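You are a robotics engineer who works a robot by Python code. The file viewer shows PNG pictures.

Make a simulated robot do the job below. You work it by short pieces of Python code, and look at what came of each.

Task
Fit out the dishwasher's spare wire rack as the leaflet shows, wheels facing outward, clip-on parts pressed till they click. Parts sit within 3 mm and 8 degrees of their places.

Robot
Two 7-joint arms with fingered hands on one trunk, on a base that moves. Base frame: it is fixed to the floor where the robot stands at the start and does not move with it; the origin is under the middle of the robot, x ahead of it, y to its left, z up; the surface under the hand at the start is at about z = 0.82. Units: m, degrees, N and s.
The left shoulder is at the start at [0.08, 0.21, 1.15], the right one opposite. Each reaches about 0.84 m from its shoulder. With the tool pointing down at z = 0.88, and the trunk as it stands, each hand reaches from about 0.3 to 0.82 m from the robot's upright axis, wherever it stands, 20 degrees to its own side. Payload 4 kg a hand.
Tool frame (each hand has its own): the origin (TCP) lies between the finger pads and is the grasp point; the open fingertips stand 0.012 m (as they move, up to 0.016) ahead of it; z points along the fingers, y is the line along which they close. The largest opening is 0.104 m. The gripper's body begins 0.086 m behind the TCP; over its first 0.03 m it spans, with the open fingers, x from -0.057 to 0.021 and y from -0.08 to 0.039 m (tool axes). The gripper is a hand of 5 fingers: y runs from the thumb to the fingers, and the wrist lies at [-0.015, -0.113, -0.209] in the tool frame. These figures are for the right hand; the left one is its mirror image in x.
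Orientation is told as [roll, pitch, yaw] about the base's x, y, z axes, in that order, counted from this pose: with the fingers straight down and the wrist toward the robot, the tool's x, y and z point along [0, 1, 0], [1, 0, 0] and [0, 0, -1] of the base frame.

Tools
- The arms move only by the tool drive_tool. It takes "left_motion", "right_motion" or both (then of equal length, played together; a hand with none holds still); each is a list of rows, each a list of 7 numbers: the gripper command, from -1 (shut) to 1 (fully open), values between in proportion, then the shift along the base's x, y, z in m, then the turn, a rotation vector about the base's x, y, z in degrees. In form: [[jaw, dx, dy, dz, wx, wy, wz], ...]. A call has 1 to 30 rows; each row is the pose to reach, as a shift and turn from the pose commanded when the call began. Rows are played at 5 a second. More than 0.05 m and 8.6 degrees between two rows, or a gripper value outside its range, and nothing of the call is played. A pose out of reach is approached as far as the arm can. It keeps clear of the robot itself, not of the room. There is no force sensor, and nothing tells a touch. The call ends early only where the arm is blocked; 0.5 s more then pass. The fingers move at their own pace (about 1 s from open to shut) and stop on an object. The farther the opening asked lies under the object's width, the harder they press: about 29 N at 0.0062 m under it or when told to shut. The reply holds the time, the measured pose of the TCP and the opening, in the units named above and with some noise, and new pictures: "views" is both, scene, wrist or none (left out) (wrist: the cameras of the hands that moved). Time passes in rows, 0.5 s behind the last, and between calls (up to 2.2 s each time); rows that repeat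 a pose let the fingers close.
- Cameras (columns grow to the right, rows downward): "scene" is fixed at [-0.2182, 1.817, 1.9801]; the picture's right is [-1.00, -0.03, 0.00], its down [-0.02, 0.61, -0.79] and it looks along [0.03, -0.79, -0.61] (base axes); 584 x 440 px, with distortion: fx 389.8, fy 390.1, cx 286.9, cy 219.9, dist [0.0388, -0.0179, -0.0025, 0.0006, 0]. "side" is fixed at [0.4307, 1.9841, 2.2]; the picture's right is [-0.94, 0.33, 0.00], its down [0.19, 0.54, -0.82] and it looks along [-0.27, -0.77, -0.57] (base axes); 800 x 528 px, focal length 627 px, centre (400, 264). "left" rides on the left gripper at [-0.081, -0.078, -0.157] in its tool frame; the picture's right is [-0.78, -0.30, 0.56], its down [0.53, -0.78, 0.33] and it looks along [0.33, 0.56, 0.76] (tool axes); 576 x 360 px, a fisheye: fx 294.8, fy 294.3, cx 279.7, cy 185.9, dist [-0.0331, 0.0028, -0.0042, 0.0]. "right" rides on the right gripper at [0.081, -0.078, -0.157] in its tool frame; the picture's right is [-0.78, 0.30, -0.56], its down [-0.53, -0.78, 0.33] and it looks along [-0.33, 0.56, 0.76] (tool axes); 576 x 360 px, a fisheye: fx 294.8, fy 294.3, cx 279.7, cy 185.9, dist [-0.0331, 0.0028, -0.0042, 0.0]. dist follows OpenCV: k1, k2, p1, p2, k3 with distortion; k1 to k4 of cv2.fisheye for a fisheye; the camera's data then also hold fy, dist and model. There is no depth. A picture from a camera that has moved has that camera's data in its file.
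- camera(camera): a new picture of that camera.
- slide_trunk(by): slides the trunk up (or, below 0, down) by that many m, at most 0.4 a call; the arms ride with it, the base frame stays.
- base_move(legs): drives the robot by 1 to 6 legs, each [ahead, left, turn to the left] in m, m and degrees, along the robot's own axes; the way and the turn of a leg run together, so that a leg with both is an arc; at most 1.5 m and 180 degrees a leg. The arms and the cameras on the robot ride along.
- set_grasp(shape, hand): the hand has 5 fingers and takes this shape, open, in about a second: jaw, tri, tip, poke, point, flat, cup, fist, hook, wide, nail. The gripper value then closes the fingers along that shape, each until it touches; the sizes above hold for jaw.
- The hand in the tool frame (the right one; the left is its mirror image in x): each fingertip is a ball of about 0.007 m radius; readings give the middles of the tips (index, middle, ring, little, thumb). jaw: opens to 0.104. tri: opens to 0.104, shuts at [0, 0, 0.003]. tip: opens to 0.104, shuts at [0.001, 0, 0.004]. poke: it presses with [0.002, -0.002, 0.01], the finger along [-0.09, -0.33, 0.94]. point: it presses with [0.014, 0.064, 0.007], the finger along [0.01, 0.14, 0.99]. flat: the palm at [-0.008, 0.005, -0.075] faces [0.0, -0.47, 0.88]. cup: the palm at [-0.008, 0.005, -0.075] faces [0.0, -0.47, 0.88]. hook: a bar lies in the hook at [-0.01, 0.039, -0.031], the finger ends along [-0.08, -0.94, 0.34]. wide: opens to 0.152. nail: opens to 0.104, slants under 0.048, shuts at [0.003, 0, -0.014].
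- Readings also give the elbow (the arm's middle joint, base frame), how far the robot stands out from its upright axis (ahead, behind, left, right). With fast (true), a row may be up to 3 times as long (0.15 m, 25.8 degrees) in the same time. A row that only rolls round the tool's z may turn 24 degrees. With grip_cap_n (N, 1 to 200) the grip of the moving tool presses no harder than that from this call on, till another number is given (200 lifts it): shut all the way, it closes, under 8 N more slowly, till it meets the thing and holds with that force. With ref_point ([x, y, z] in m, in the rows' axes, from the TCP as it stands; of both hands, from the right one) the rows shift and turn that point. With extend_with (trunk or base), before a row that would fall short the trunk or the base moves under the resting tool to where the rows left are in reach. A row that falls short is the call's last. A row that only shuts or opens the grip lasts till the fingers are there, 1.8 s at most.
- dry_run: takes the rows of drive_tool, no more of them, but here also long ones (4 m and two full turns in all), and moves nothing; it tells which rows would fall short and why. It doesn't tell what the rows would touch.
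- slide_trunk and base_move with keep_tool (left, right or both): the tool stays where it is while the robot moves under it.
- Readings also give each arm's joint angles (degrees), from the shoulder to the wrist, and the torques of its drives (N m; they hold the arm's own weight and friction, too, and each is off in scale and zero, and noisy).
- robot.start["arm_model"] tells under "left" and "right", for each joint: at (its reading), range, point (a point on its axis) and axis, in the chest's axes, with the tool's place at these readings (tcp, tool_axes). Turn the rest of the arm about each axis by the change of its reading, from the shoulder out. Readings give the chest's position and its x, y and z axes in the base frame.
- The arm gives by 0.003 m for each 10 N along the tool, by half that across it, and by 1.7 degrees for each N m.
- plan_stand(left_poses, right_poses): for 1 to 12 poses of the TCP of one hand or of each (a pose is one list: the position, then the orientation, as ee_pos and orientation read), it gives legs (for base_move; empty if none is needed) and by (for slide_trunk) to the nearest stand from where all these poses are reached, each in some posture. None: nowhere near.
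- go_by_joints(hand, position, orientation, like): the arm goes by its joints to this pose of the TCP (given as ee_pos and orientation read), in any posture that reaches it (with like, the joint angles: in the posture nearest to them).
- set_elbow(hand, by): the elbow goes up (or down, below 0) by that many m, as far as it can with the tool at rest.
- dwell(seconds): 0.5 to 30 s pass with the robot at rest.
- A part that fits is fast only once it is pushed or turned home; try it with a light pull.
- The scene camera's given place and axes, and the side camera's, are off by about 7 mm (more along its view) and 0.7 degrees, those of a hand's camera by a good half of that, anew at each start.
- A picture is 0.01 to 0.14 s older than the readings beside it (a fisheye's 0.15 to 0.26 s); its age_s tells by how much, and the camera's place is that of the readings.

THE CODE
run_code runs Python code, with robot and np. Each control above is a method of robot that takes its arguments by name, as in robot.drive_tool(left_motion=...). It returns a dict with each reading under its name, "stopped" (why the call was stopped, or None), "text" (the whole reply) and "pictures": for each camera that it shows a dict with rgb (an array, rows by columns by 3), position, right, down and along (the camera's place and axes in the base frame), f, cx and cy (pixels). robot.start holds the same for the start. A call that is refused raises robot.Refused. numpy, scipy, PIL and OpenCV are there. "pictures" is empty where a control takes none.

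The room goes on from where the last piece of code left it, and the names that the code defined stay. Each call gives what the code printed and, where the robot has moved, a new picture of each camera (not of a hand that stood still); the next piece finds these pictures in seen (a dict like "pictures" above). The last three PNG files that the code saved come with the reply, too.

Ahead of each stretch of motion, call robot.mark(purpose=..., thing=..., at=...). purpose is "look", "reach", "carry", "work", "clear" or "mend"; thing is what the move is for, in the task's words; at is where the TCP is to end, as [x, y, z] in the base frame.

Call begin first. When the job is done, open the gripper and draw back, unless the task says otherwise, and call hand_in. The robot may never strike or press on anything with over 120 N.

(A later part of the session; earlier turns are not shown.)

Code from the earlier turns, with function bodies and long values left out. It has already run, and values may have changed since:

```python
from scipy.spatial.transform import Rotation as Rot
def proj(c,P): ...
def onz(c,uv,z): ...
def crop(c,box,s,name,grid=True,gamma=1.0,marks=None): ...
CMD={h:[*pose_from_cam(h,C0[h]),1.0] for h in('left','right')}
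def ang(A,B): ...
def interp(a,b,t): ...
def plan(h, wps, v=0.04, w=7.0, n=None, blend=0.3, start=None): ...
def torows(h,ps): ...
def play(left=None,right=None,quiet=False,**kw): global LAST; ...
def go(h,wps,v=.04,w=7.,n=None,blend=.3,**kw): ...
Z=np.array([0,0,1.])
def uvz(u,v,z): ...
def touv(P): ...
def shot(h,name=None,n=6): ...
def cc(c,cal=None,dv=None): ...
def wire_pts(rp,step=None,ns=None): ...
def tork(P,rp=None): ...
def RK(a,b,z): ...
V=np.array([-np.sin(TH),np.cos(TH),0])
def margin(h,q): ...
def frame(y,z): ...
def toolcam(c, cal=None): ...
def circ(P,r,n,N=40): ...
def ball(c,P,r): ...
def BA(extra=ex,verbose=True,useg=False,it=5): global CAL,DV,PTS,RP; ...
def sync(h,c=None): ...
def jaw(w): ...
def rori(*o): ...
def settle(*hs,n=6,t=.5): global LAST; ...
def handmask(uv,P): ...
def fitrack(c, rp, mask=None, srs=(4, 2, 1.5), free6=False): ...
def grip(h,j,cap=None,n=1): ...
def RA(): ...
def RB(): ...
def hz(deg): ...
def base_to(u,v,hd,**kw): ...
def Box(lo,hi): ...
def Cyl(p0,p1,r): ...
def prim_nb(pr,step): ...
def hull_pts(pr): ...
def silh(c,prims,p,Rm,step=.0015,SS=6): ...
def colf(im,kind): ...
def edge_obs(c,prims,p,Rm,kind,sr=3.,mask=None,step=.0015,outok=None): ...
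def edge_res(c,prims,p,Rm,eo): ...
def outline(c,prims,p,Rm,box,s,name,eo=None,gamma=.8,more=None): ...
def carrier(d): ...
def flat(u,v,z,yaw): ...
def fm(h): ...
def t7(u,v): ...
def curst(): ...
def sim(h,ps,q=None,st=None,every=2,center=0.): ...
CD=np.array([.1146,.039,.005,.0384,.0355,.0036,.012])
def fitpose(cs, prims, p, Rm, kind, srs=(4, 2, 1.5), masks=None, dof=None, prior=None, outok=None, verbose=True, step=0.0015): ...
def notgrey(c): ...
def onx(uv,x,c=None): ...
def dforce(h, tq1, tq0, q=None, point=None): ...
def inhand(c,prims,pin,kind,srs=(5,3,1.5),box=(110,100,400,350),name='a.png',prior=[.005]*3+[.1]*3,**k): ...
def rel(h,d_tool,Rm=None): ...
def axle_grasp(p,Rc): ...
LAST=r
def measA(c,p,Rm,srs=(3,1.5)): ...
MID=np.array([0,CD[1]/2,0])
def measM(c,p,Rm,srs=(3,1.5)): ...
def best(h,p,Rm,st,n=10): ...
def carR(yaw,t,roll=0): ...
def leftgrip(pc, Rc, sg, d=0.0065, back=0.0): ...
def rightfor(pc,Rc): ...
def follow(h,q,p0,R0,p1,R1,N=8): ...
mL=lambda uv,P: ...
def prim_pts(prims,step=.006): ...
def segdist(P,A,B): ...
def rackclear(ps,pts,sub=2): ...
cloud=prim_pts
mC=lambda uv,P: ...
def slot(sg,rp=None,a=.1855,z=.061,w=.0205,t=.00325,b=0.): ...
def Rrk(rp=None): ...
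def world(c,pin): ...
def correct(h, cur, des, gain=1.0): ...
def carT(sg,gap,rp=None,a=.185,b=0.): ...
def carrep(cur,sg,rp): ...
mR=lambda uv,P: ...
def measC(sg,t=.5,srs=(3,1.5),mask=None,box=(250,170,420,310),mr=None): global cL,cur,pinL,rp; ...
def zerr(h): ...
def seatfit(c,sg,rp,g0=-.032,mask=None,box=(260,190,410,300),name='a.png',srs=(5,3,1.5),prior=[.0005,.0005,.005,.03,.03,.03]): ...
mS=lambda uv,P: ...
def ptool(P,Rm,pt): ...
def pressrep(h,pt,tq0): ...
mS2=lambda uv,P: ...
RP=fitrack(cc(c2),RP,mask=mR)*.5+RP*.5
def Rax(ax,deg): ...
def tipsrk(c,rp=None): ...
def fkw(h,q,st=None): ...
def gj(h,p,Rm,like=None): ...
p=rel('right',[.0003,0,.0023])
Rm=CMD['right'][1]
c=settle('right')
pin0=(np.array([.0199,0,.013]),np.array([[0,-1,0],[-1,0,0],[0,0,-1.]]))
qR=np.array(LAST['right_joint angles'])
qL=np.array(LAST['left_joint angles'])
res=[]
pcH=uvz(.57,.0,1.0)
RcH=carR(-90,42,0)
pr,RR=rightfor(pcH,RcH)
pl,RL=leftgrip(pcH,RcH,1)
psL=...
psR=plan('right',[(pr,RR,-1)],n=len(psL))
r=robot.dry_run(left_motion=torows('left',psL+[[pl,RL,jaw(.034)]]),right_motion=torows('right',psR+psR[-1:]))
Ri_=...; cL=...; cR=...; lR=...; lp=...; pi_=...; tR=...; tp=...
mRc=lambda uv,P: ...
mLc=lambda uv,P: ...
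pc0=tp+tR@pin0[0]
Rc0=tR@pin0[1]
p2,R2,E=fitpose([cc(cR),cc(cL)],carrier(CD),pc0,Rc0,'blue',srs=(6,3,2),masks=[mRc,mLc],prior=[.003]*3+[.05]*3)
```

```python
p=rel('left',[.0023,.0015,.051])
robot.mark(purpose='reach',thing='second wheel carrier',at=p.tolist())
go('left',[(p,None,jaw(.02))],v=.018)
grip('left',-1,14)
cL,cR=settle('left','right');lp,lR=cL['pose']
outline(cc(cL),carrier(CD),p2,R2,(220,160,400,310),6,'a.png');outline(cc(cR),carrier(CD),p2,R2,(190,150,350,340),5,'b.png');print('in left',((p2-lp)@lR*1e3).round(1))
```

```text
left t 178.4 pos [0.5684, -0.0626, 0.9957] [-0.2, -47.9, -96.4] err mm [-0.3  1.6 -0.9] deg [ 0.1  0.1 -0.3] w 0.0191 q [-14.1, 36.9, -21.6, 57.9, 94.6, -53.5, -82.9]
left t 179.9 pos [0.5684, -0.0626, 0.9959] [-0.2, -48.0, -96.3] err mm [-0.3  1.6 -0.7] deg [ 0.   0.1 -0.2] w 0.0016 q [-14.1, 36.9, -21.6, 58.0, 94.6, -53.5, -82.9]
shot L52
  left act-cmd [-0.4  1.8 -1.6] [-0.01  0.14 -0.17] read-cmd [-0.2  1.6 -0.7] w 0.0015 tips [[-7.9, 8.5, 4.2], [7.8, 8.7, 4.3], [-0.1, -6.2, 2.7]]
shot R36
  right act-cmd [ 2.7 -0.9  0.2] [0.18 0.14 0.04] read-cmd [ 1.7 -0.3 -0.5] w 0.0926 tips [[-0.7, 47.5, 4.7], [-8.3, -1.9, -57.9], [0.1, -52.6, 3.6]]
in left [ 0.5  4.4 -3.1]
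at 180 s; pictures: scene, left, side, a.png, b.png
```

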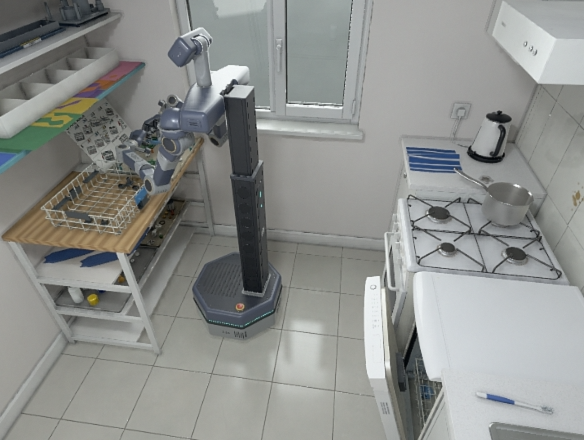

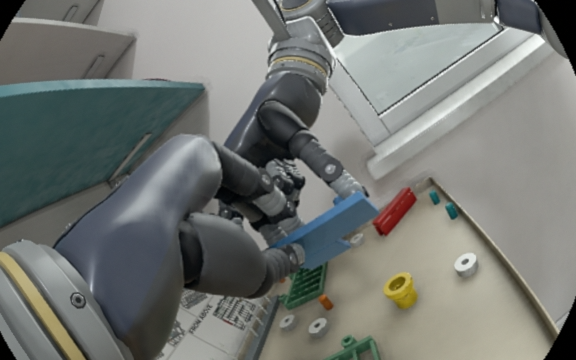

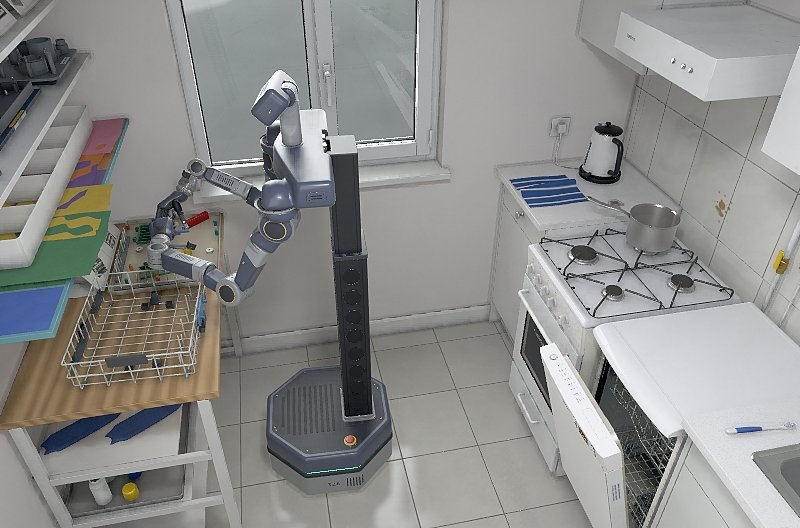

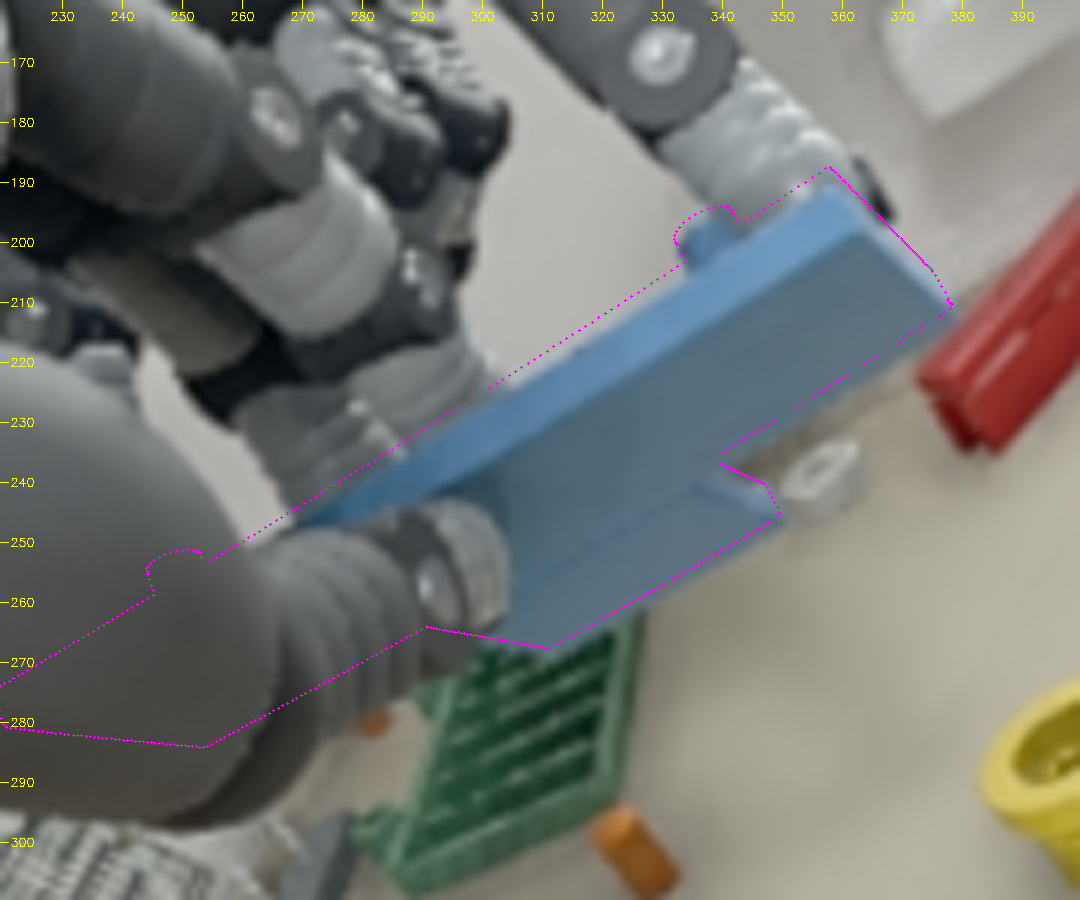

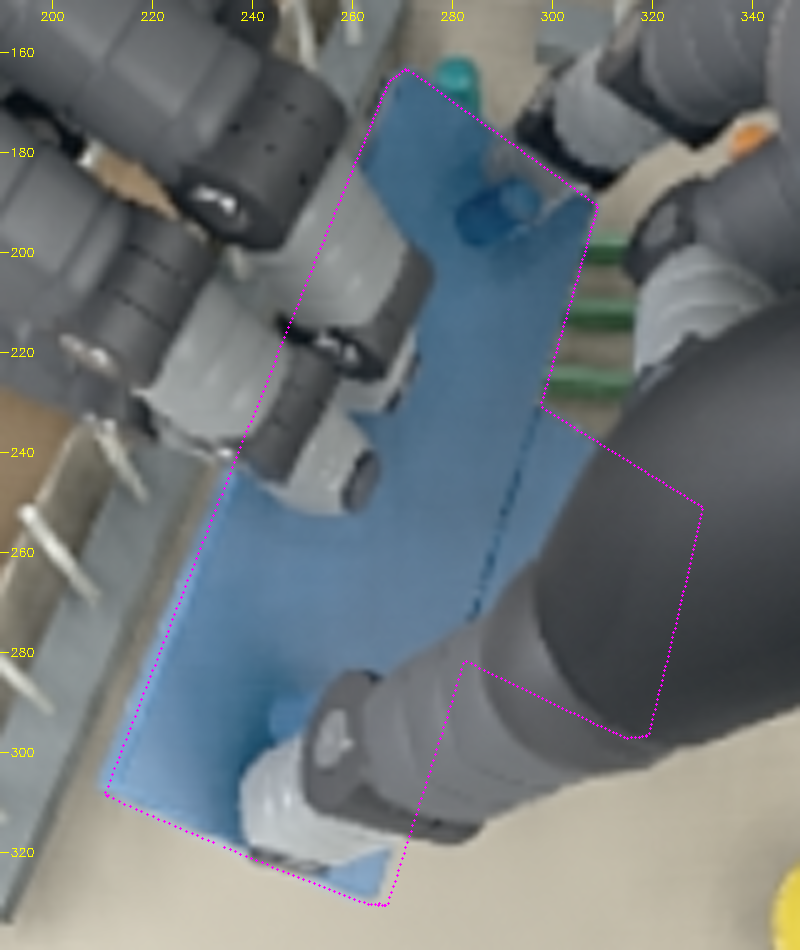

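```python
pinL=(np.array([0.,.003,-.003]),np.array([[-1,0,0],[0,0,1.],[0,1,0]]))
ptsC=pinL[0]+cloud(carrier(CD))@pinL[1].T
def shelfclear(o):
    # least distance of wrist, forearm and camera to the wall shelf (box u>.68, z>1.25)
    out=[]
    for q,P,p,Rm in o:
        pts=[(touv(P[3]+(P[5]-P[3])*s),.055) for s in np.linspace(0,1,6)]+[(touv(p+Rm@np.array([s*.081,-.078,-.157])),.035) for s in(-1,1)]
        out.append(min(np.hypot(max(.68-x[0],0),max(1.25-x[2],0))-r for x,r in pts))
    return (np.array(out)*1e3).round(0)
wps=[(rel('left',[0,-.004,-.03]),None,-1),(RK(.06,-.10,.21),rori(0,-32,-25),-1),(RK(.168,0,.19),rori(0,-27,0),-1),(RK(.19,0,.162),rori(0,-16,0),-1,.02),(RK(.1865,0,.146),rori(0,-2,0),-1,.012)]
psL=plan('left',wps,w=7)
o=sim('left',psL,every=3,center=.05)
print(len(psL),rackclear(psL,ptsC),shelfclear(o))
r=robot.dry_run(left_motion=torows('left',psL));print(r['text'][:300])
```

```text
0 [0.572 0.006 1.002] [-14.  37. -20.  59.  93. -55. -82.] err 0.0 m 57 el [0.35 0.42 1.02] wr [0.59 0.24 1.06]
3 [0.606 0.074 1.02 ] [ -5.  29. -20.  76.  76. -51. -63.] err 0.0 m 64 el [0.32 0.45 1.  ] wr [0.57 0.3  1.09]
6 [0.651 0.145 1.028] [ -0.  25. -19.  88.  52. -46. -39.] err 0.0 m 59 el [0.3  0.46 0.99] wr [0.54 0.34 1.12]
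9 [0.696 0.215 1.036] [ -1.  25. -16.  93.  25. -48. -15.] err 0.0 m 54 el [0.3  0.46 0.99] wr [0.54 0.35 1.15]
12 [0.768 0.286 1.029] [ -3.  32. -10.  84.   4. -49.   3.] err 0.0 m 63 el [0.33 0.45 1.01] wr [0.58 0.36 1.16]
15 [0.84  0.335 1.005] [ -4.  46.  -6.  63.  -8. -51.  13.] err 0.0 m 61 el [0.39 0.43 1.05] wr [0.66 0.36 1.16]
18 [0.847 0.335 0.977] [ -5.  60.  -5.  40.  -3. -60.  10.] err 0.0 m 38 el [0.44 0.42 1.1 ] wr [0.72 0.36 1.18]
19 [0.847 0.335 0.975] [ -5.  62.  -4.  38.  -2. -61.  10.] err 0.0 m 36 el [0.44 0.42 1.11] wr [0.73 0.36 1.18]
20 [140. 128. 107.  86.  67.  53.  39.  39.  42.  56.  78.  65.  44.  28.  25.  26.  26.  18.  12.  10.] [158. 147. 145. 142. 138. 132. 125. 119. 113. 106. 100.  94.  84.  67.  52.  39.  32.  23.  17.  15.]
every row is in reach
left fingertips at the last pose, as now bent (base frame): [[0.885, 0.233, 0.971], [0.888, 0.248, 0.97], [0.873, 0.268, 1.038], [0.875, 0.279, 1.043], [0.871, 0.243, 0.971]]
at 180 s; pictures: scene, side
```

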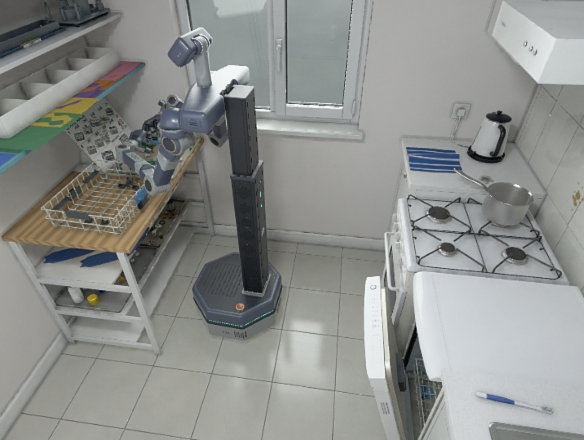

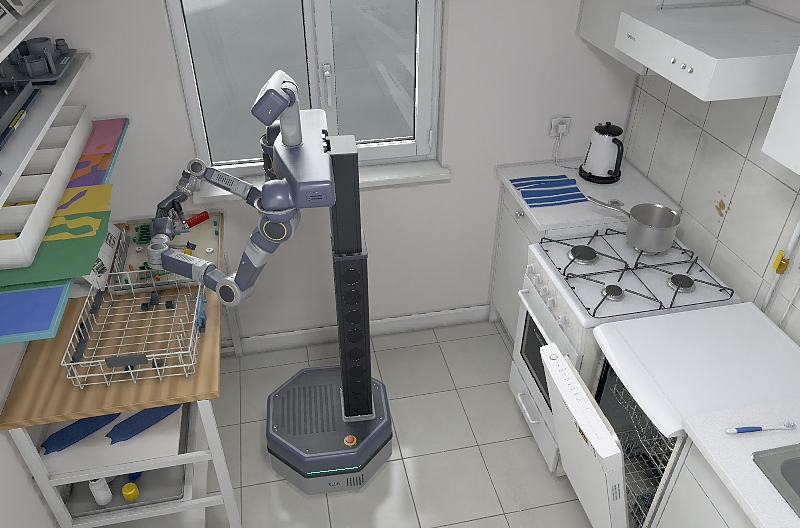

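```python
wps[-1]=(RK(.188,0,.149),rori(0,-5,0),-1,.012);psL=plan('left',wps,w=7)
pr=rel('right',[0,0,-.04])
robot.mark(purpose='clear',thing='second wheel carrier',at=pr.tolist())
play(right=[[CMD['right'][0],CMD['right'][1],1]]+plan('right',[(pr,None,1)],v=.025,start=[CMD['right'][0],CMD['right'][1],1]))
robot.mark(purpose='carry',thing='second wheel carrier',at=wps[-1][0].tolist())
play(left=psL)
cL=settle('left')
pinL=inhand(cL,carrier(CD),pinL,'blue',srs=(6,3,1.5),box=(250,160,420,310),masks=[mC],prior=[.003]*3+[.1]*3)
print(pinL[0]*1e3,pinL[1].round(3))
rp=fitrack(cc(cL),RP,mask=lambda uv,P:handmask(uv,P));cur=world(cL,pinL);carrep(cur,1,rp)
crop(cc(cL),(280,190,410,320),9,'b.png',gamma=.6,marks=[slot(1,rp,a=.185),slot(1,rp,a=.185,w=.023,t=.0058)]);
```

```text
right t 186.5 pos [0.5619, -0.1117, 1.0278] [39.2, 0.2, -6.6] err mm [-0.6 -1.8 -0.3] deg [0.3 0.1 0. ] w 0.0925 q [60.0, 36.5, -37.6, 91.5, 67.4, -88.0, 4.5]
left t 190.6 pos [0.878, 0.2415, 0.9783] [-0.2, -4.9, -9.9] err mm [-1.8  0.6  0.5] deg [-0.2  0.1 -0.1] w 0.0005 q [-3.7, 58.1, -6.8, 44.5, -1.4, -60.8, 11.0]
shot L53
  left act-cmd [-1.5 -0.6  0.5] [-0.15 -0.21  0.  ] read-cmd [-1.6  1.   0.5] w 0.0005 tips [[-10.5, 8.4, 4.3], [9.0, 9.5, 4.6], [-0.1, -6.2, 2.7]]
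fit n [131] med 0.13 d mm [0.4 0.3 0.4] deg [ 1.   0.7 -0.3] sd [0.12 0.45 0.85 3.33 3.16 2.99]
[ 0.38414953  3.29929801 -2.61632642] [[-1.     0.012  0.006]
 [ 0.005 -0.017  1.   ]
 [ 0.012  1.     0.017]]
fitrack n 186 med 0.12 uvz [0.6599 0.3445 0.8293] yaw -9.88 []
tongue tip (a,b,z) [193.6   2.6  77. ] top [188.1   1.8 151.8] rot about a,b,z [ 0.6 -4.2  0.4]
at 192 s; pictures: scene, right, left, side, a.png, b.png
```

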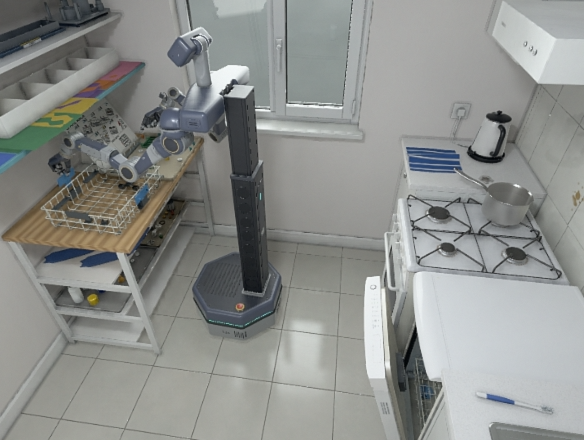

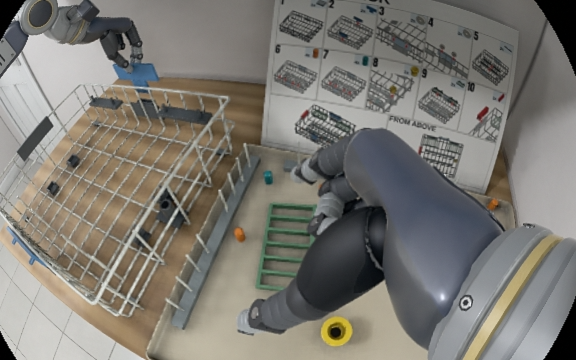

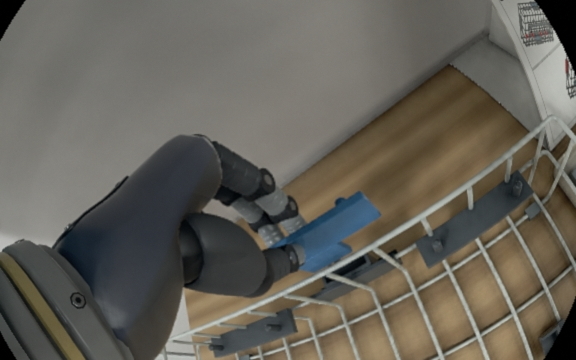

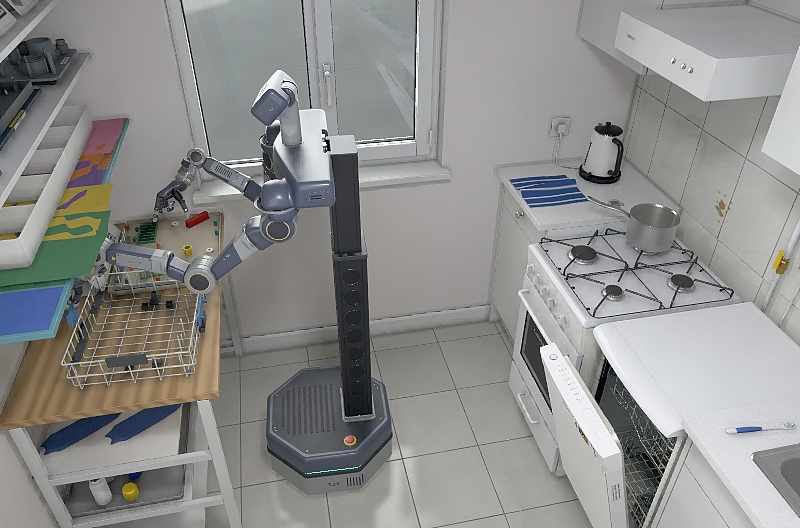

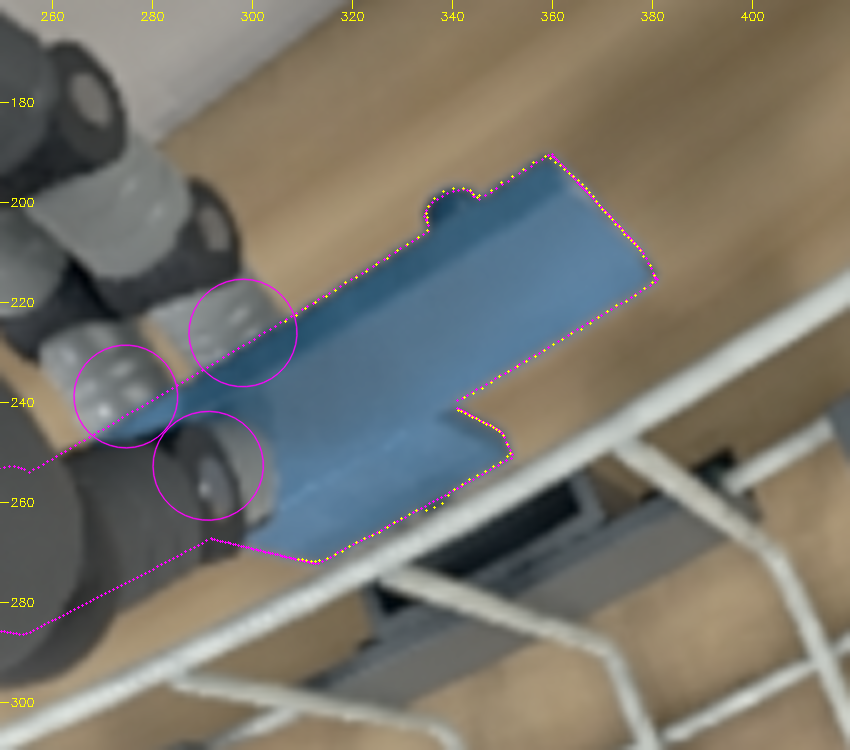

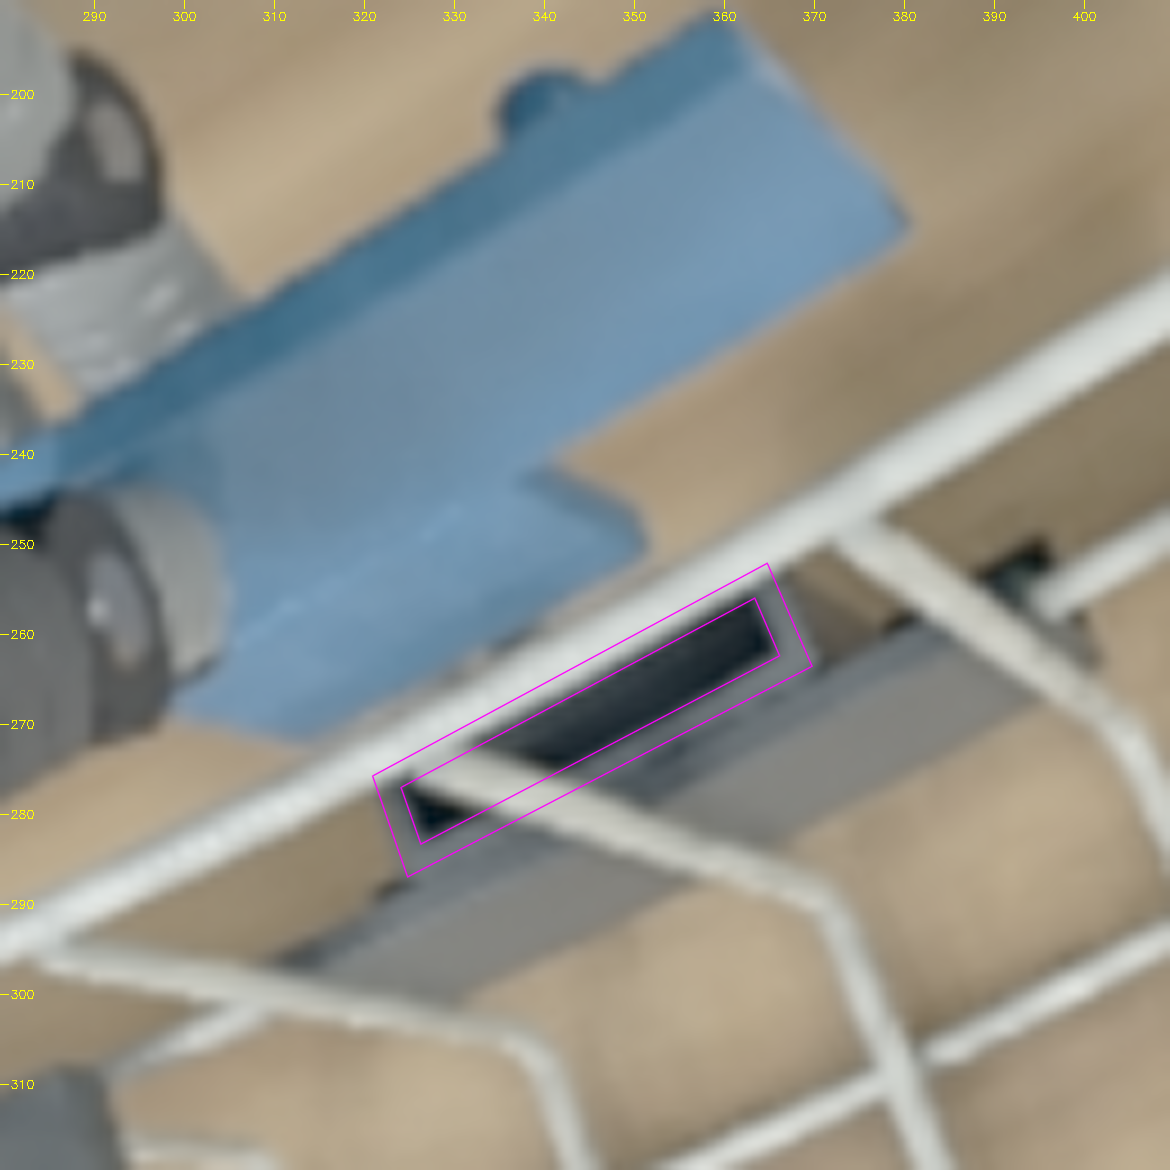

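```python
p,Rm=correct('left',cur,carT(1,.003,rp,b=.0002))
go('left',[(p,Rm,-1)],v=.008,w=3)
mF=lambda uv,P:((uv[:,0]>309)|((uv[:,1]<235)&(uv[:,0]>305)))&((uv[:,1]-225)<-(uv[:,0]-360)*.52)
measC(1,mask=mF,mr=handmask,box=(250,160,420,310));tq0=cL['tq']
crop(cc(cL),(280,190,410,320),9,'b.png',gamma=.6,marks=[slot(1,rp,a=.185),slot(1,rp,a=.185,w=.023,t=.0058)]);
```

```text
left t 195.1 pos [0.8758, 0.2401, 0.9649] [-0.9, -0.8, -10.3] err mm [-0.4  0.2 -0. ] deg [-0.3  0.  -0.1] w 0.001 q [-3.8, 60.8, -6.1, 38.5, 0.3, -61.5, 9.7]
shot L54
  left act-cmd [-0.   1.1 -0.9] [-0.1  -0.03 -0.01] read-cmd [-0.1  0.2 -0.4] w 0.001 tips [[-9.3, 7.6, 4.4], [8.7, 7.6, 4.3], [-0.1, -6.2, 2.7]]
fit n [63] med 0.10 d mm [ 0.6 -0.3  0.7] deg [-1.  -1.4 -0.3] sd [0.22 0.65 1.33 8.47 4.54 5.14]
[ 1.   3.  -1.9] [[-1.0, -0.011, 0.011], [0.011, 0.001, 1.0], [-0.011, 1.0, -0.001]]
fitrack n 189 med 0.10 uvz [0.6594 0.346  0.8289] yaw -9.91 []
tongue tip (a,b,z) [187.6  -0.5  62.1] top [186.5   1.3 137.1] rot about a,b,z [-1.3 -0.8  0.3]
at 197 s; pictures: scene, left, side, a.png, b.png
```

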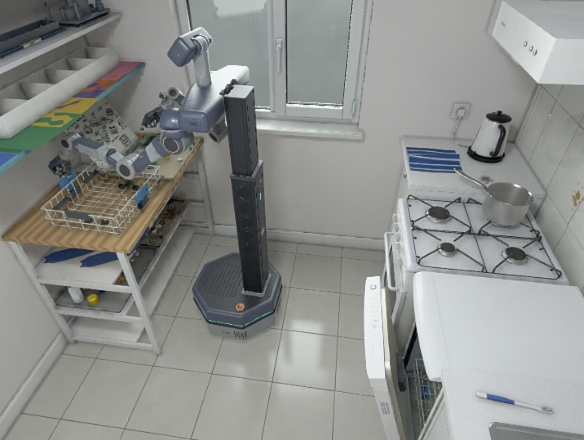

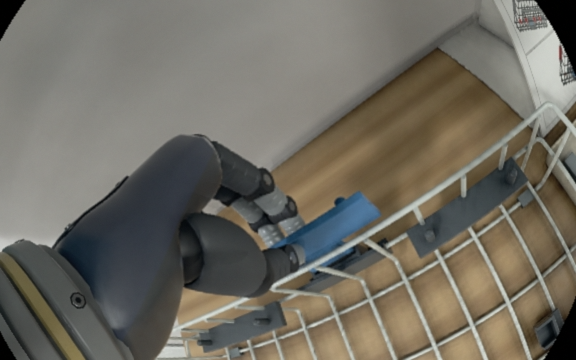

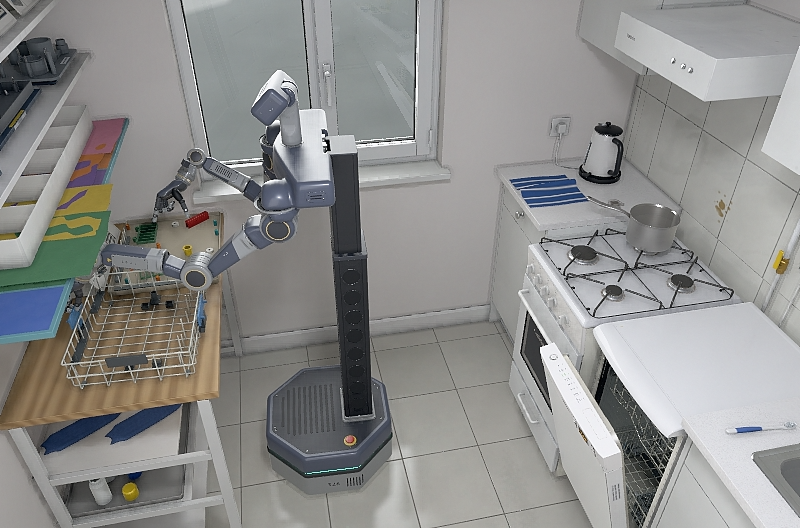

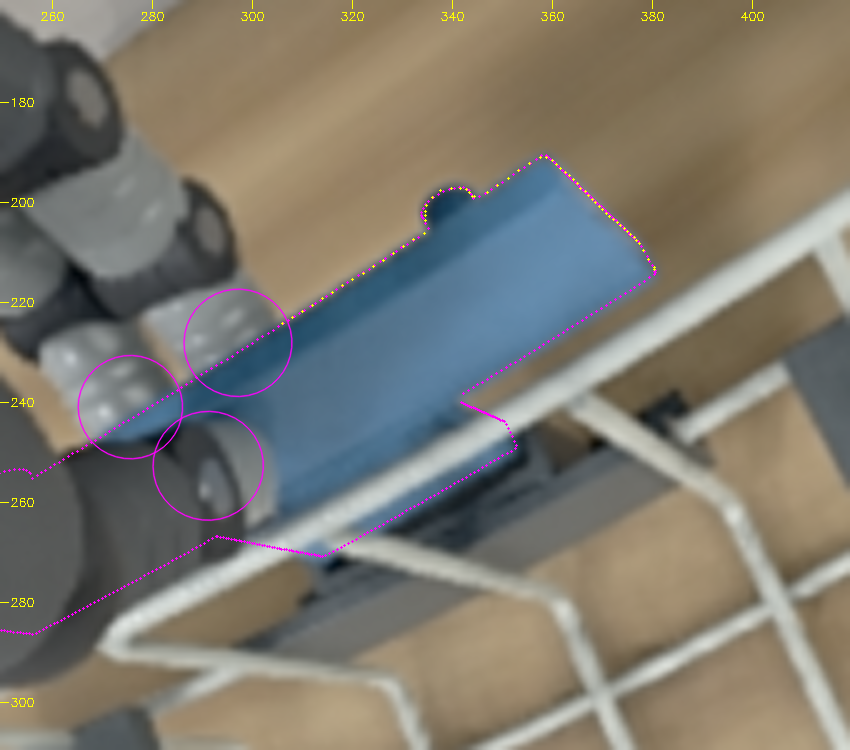

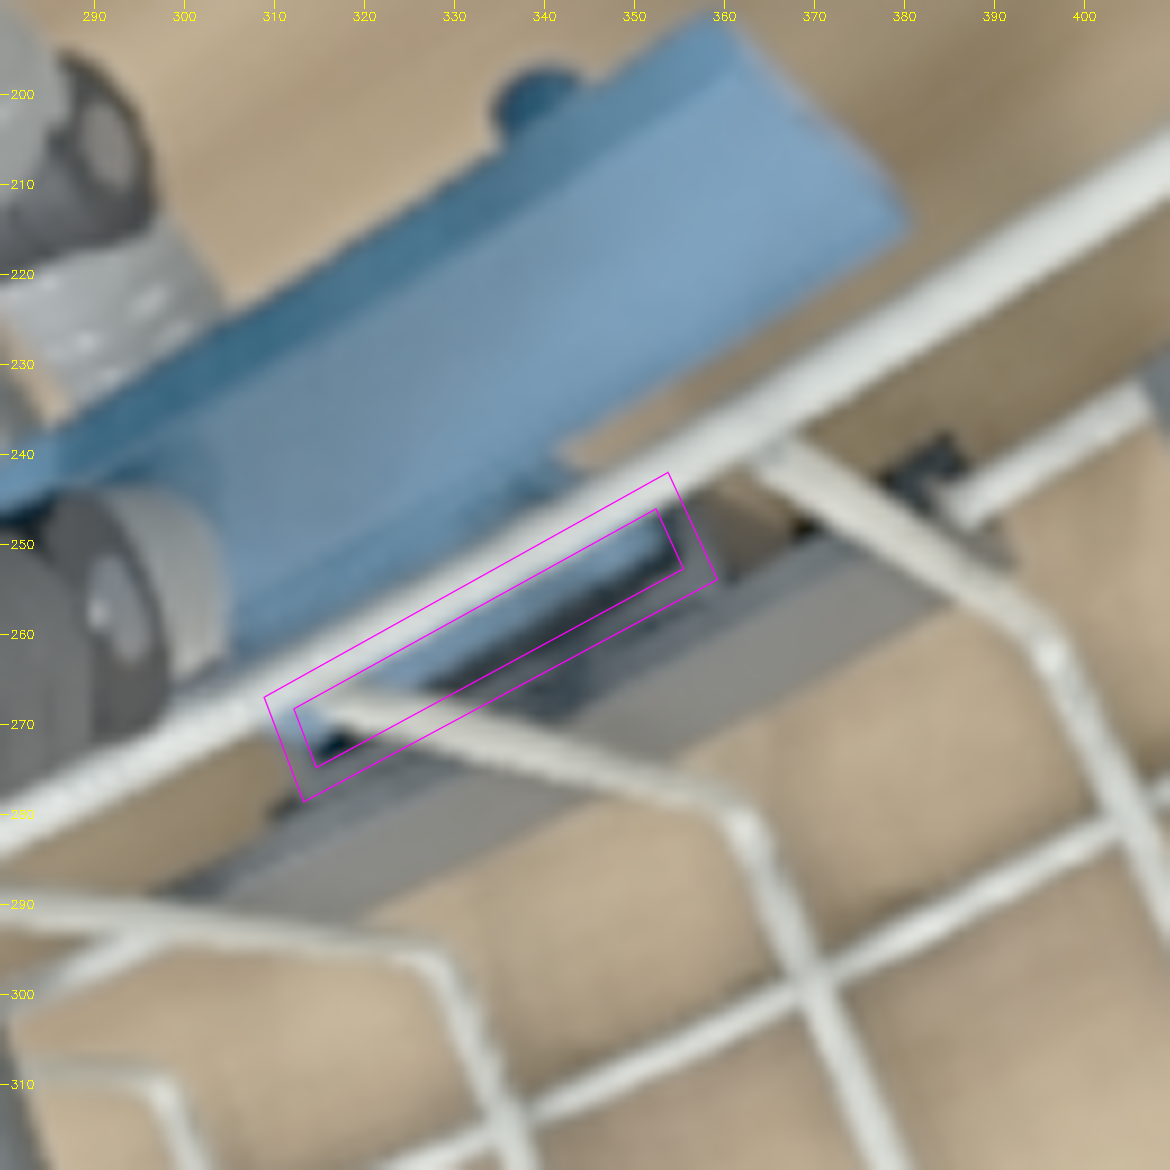

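```python
pin53=(np.array([.00038,.0033,-.0026]),Rot.from_matrix(np.array([[-1,.012,.006],[.005,-.017,1],[.012,1,.017]])).as_matrix())
cK=cc(cL)
def notrim(cK,rp,w=3.5):
    A,B,_=wire_pts(rp);t=np.linspace(0,1,60)[:,None];Q=np.vstack([proj(cK,a+(b-a)*t) for a,b in zip(A,B) if max(tork(a,rp)[2],tork(b,rp)[2])>.09])
    from scipy.spatial import cKDTree
    T=cKDTree(Q[np.isfinite(Q).all(1)]);return lambda uv:T.query(uv)[0]>w
nr=notrim(cK,rp,5.5)
mF=lambda uv,P:((uv[:,0]>309)|((uv[:,1]<235)&(uv[:,0]>305)))&nr(uv)
pinL=inhand(cL,carrier(CD),pin53,'blue',srs=(2,1.5),box=(290,180,400,290),masks=[mF],prior=[.0005]*3+[.01]*3)
cur=world(cL,pinL);carrep(cur,1,rp)
for uv in[(351.7,250.3),(312.5,272)]: print((tork(onz(cK,np.array(uv),rp[2]+.0627),rp)*1e3).round(1))
```

```text
fit n [97] med 0.12 d mm [ 0.4 -0.6 -0.1] deg [-0.2 -1.3 -0.2] sd [0.1  0.27 0.47 2.45 3.77 2.98]
tongue tip (a,b,z) [186.2  -0.6  62.9] top [186.1   1.1 137.9] rot about a,b,z [-1.3 -0.   0.2]
[184.7 -18.9  62.7]
[184.4  20.7  62.7]
at 197 s; pictures: a.png
```

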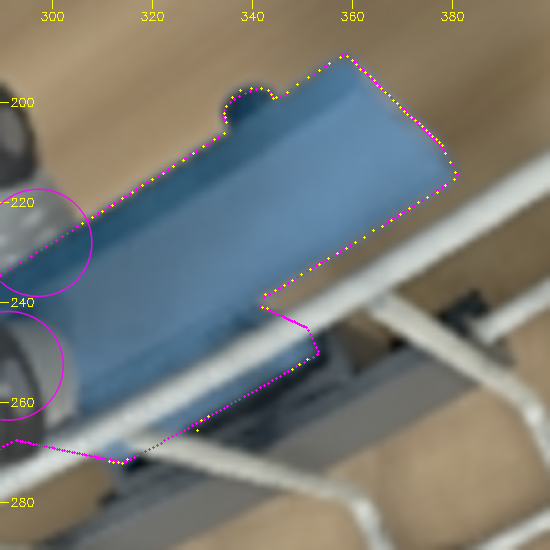

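```python
p=CMD['left'][0]-RA()*.0015-RB()*.0004;Rm=CMD['left'][1]
play(left=[[p-Z*d,Rm,-1] for d in (0,0,.002,.005)])
F=dforce('left',LAST['left_joint torques'],tq0);print(F.round(1))
if F[2]<3:
    play(left=[[p-Z*d,Rm,-1] for d in (.009,.013)])
cL=settle('left');rp=fitrack(cc(cL),RP,mask=handmask);cur=world(cL,pinL);carrep(cur,1,rp)
print(dforce('left',cL['tq'],tq0).round(1),tipsrk(cL,rp))
crop(cc(cL),(280,190,410,320),9,'b.png',gamma=.6,marks=[slot(1,rp,a=.185)]);
```

```text
left t 199.6 pos [0.8751, 0.2402, 0.9584] [-0.9, -0.8, -10.3] err mm [ 0.4  0.5 -1.5] deg [-0.3  0.  -0.1] w 0.0012 q [-3.8, 60.3, -6.1, 38.3, 0.3, -60.7, 9.8]
[-0.6  0.3  0.3]
left t 200.6 pos [0.8769, 0.2412, 0.9518] [-0.9, -0.8, -10.3] err mm [ 2.2  1.5 -0.1] deg [-0.3  0.  -0.1] w 0.0012 q [-3.8, 60.0, -6.1, 37.4, 0.3, -59.5, 9.7]
shot L55
  left act-cmd [ 1.9  2.5 -2. ] [-0.25 -0.11 -0.03] read-cmd [2.3 1.5 0.1] w 0.0012 tips [[-9.3, 7.6, 4.4], [8.7, 7.6, 4.3], [-1.8, -8.2, 3.1]]
fitrack n 182 med 0.12 uvz [0.6602 0.3459 0.828 ] yaw -9.91 []
tongue tip (a,b,z) [185.7   0.6  49.7] top [185.5   2.4 124.6] rot about a,b,z [-1.4 -0.1  0.2]
[-0.2  0.2  0.3] [[192.9, -7.8, 117.8], [193.1, 10.2, 117.6], [177.2, -0.2, 118.7]]
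at 202 s; pictures: scene, left, side, b.png
```

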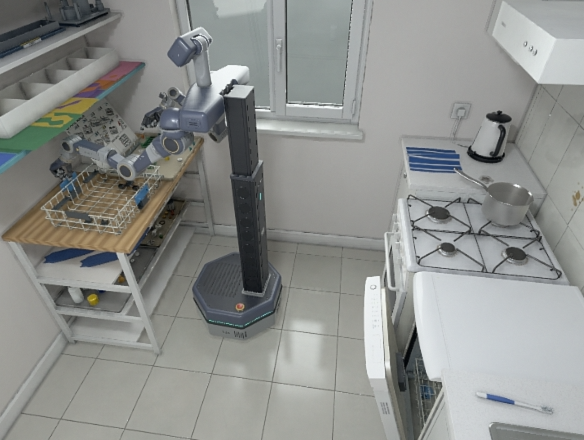

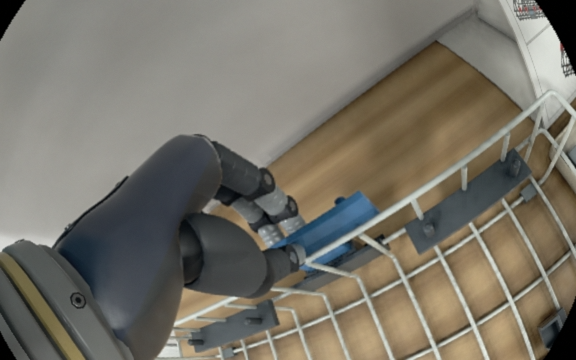

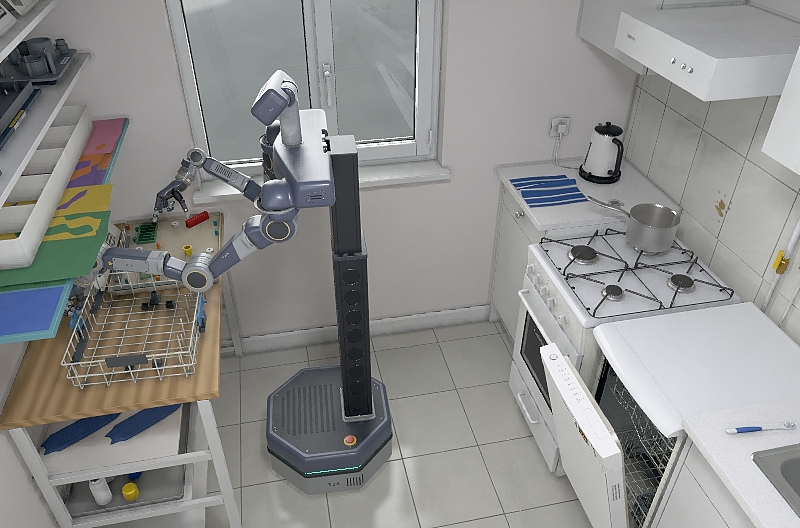

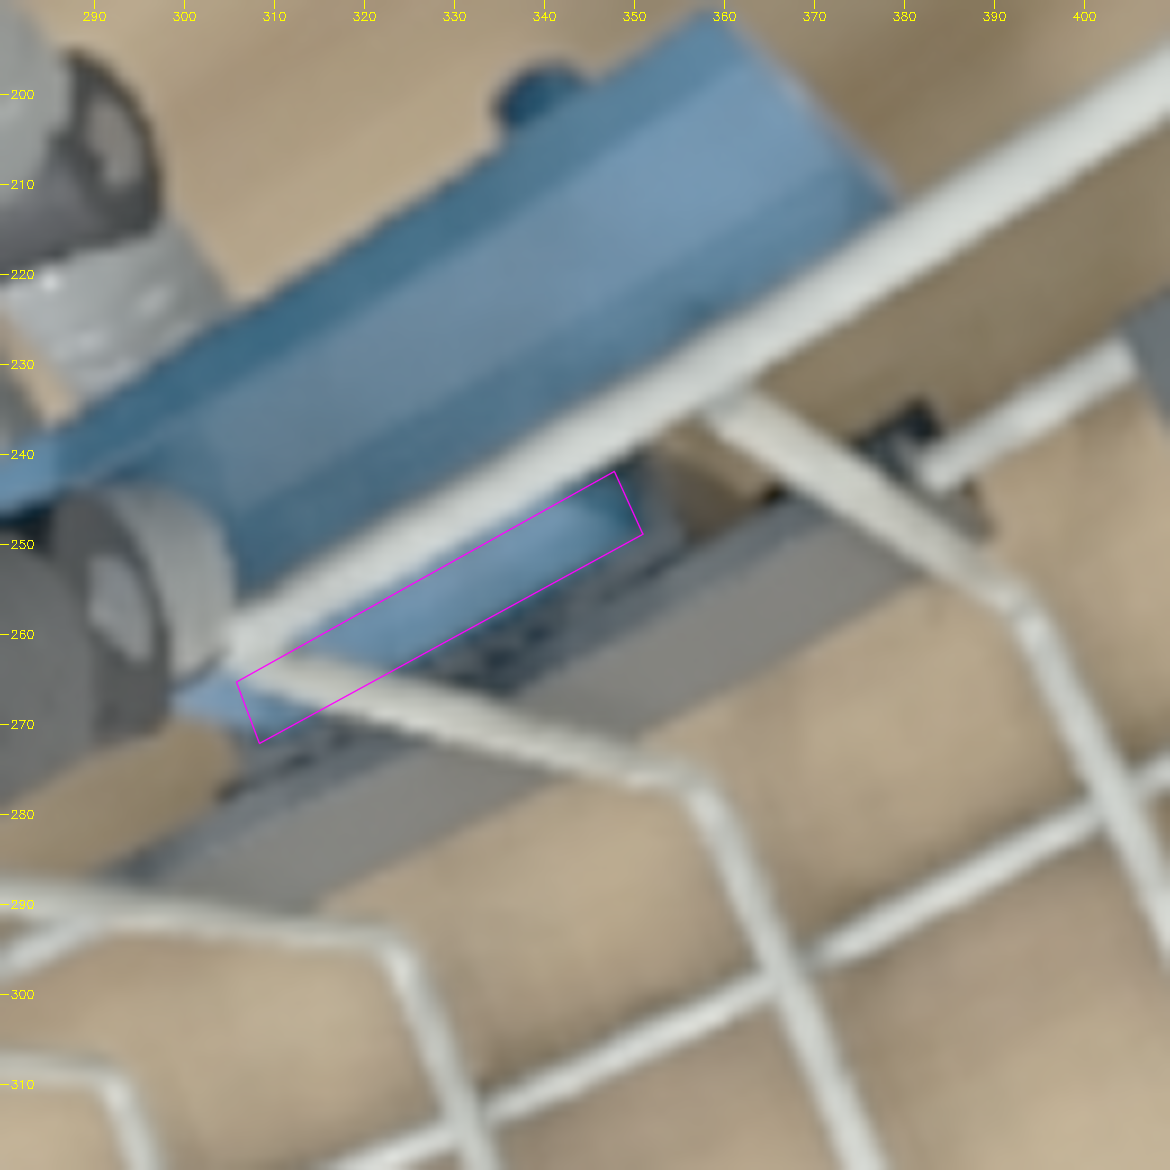

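```python
grip('left',jaw(.013),200)
cL=settle('left');rp=fitrack(cc(cL),RP,mask=handmask);nr=notrim(cc(cL),rp,6)
cur=seatfit(cL,1,rp,g0=-.035,mask=lambda uv,P:(uv[:,0]>309)&nr(uv),box=(260,170,410,300),prior=[.0005,.0005,.005,.01,.01,.01]);print(tipsrk(cL,rp))
```

```text
left t 205.3 pos [0.877, 0.2412, 0.9522] [-0.9, -0.8, -10.3] err mm [2.3 1.5 0.3] deg [-0.3  0.  -0.1] w 0.0129 q [-3.7, 60.0, -6.1, 37.4, 0.3, -59.5, 9.7]
shot L56
  left act-cmd [ 1.9  2.5 -1.9] [-0.24 -0.11 -0.03] read-cmd [2.3 1.5 0.2] w 0.013 tips [[-9.2, 12.5, 4.2], [8.8, 13.6, 4.7], [-0.1, -13.3, 3.3]]
fitrack n 181 med 0.11 uvz [0.6602 0.3459 0.828 ] yaw -9.91 []
fit n [89] med 0.26 d mm [-0.   0.7 -3. ] deg [0.5 2.  1.4] sd [0.41 0.25 1.31 6.26 6.13 4.98]
tongue tip (a,b,z) [183.6   0.7  23.1] top [186.3   0.5  98.1] rot about a,b,z [0.2 2.1 1.4]
[[197.8, -7.7, 118.2], [199.0, 10.2, 117.5], [172.1, 1.5, 118.6]]
at 207 s; pictures: scene, left, side, a.png
```

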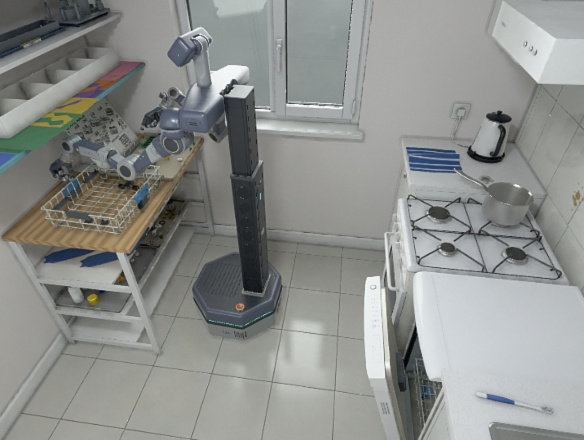

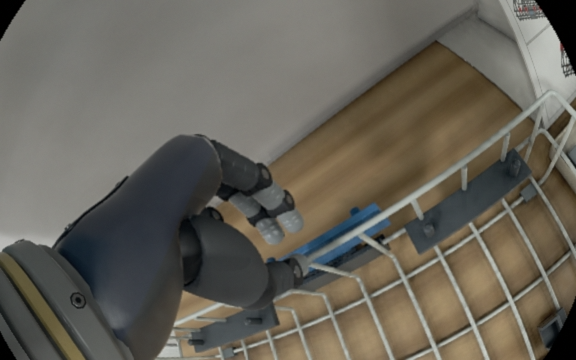

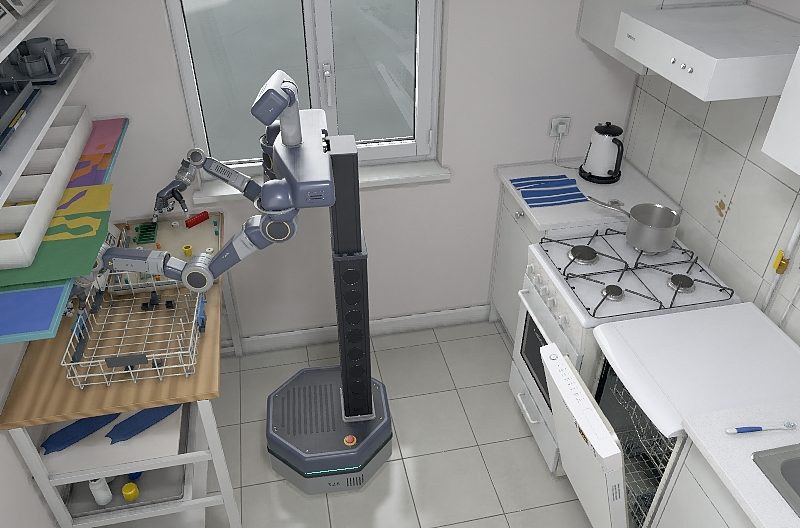

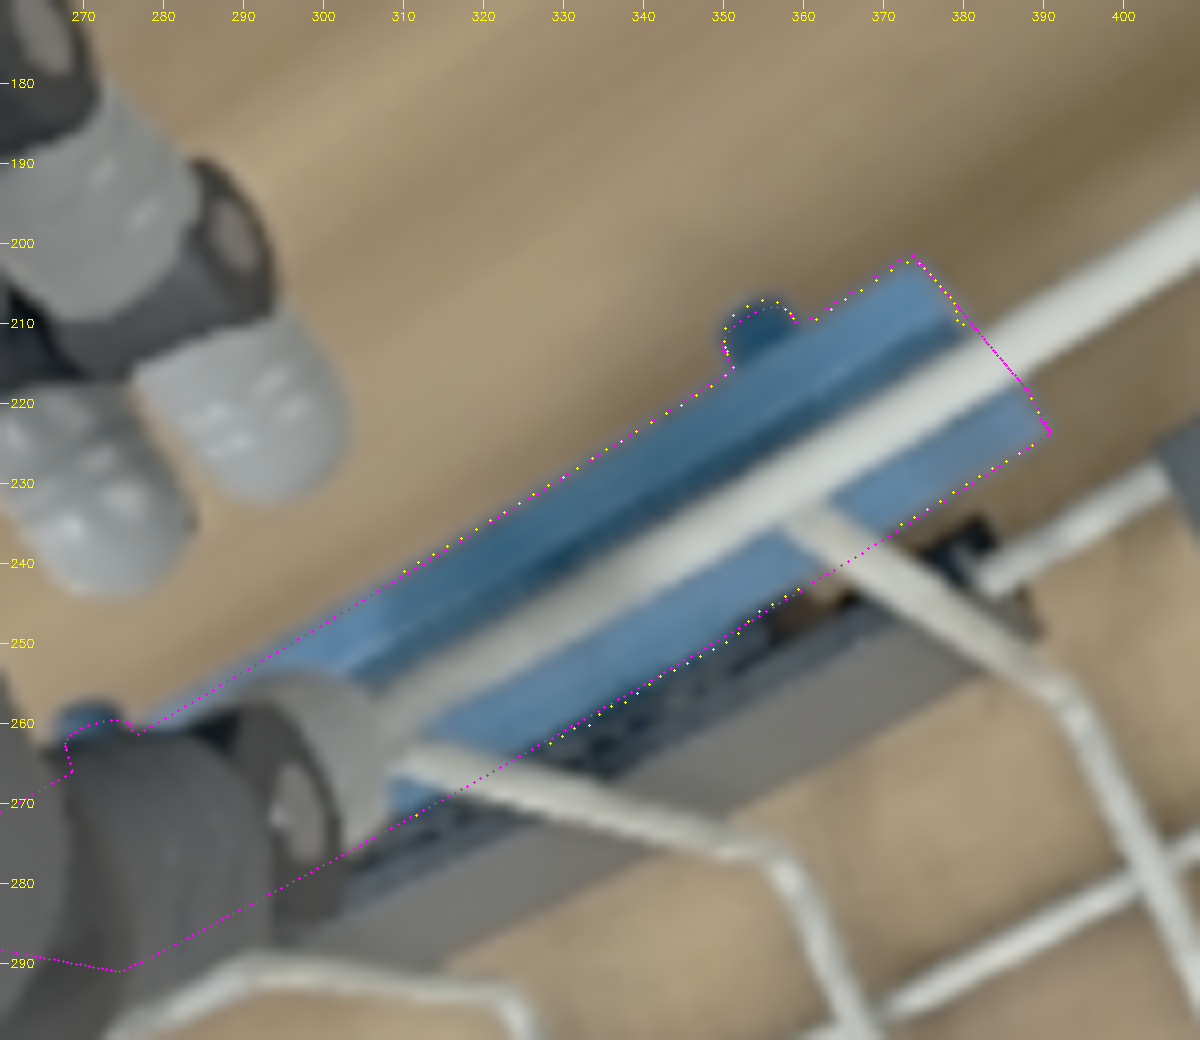

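```python
p0=CMD['left'][0].copy();Rm=CMD['left'][1];j=jaw(.013);tq0=cL['tq']
pP=p0-RA()*.0104-Z*.0095
robot.mark(purpose='work',thing='second wheel carrier',at=pP.tolist())
play(left=[[p0-RA()*.006,Rm,j],[pP+Z*.007,Rm,j],[pP+Z*.002,Rm,j],[pP-Z*.004,Rm,j],[pP-Z*.009,Rm,j],[pP-Z*.013,Rm,j]],quiet=True)
pressrep('left',np.array([0,.013,.0125]),tq0)
cL=shot('left');crop(cc(cL),(260,170,410,300),7,'b.png',gamma=.6);
```

```text
tip [189.3  -1.1  99.6] err [ 3.3  0.7 11. ] F [-1.5  1.9 16.3] w 0.013 [[-7.7, 11.8, 3.1], [9.6, 11.3, 2.9], [0.0, -15.6, 4.0]]
shot L57
at 209 s; pictures: scene, left, side, b.png
```

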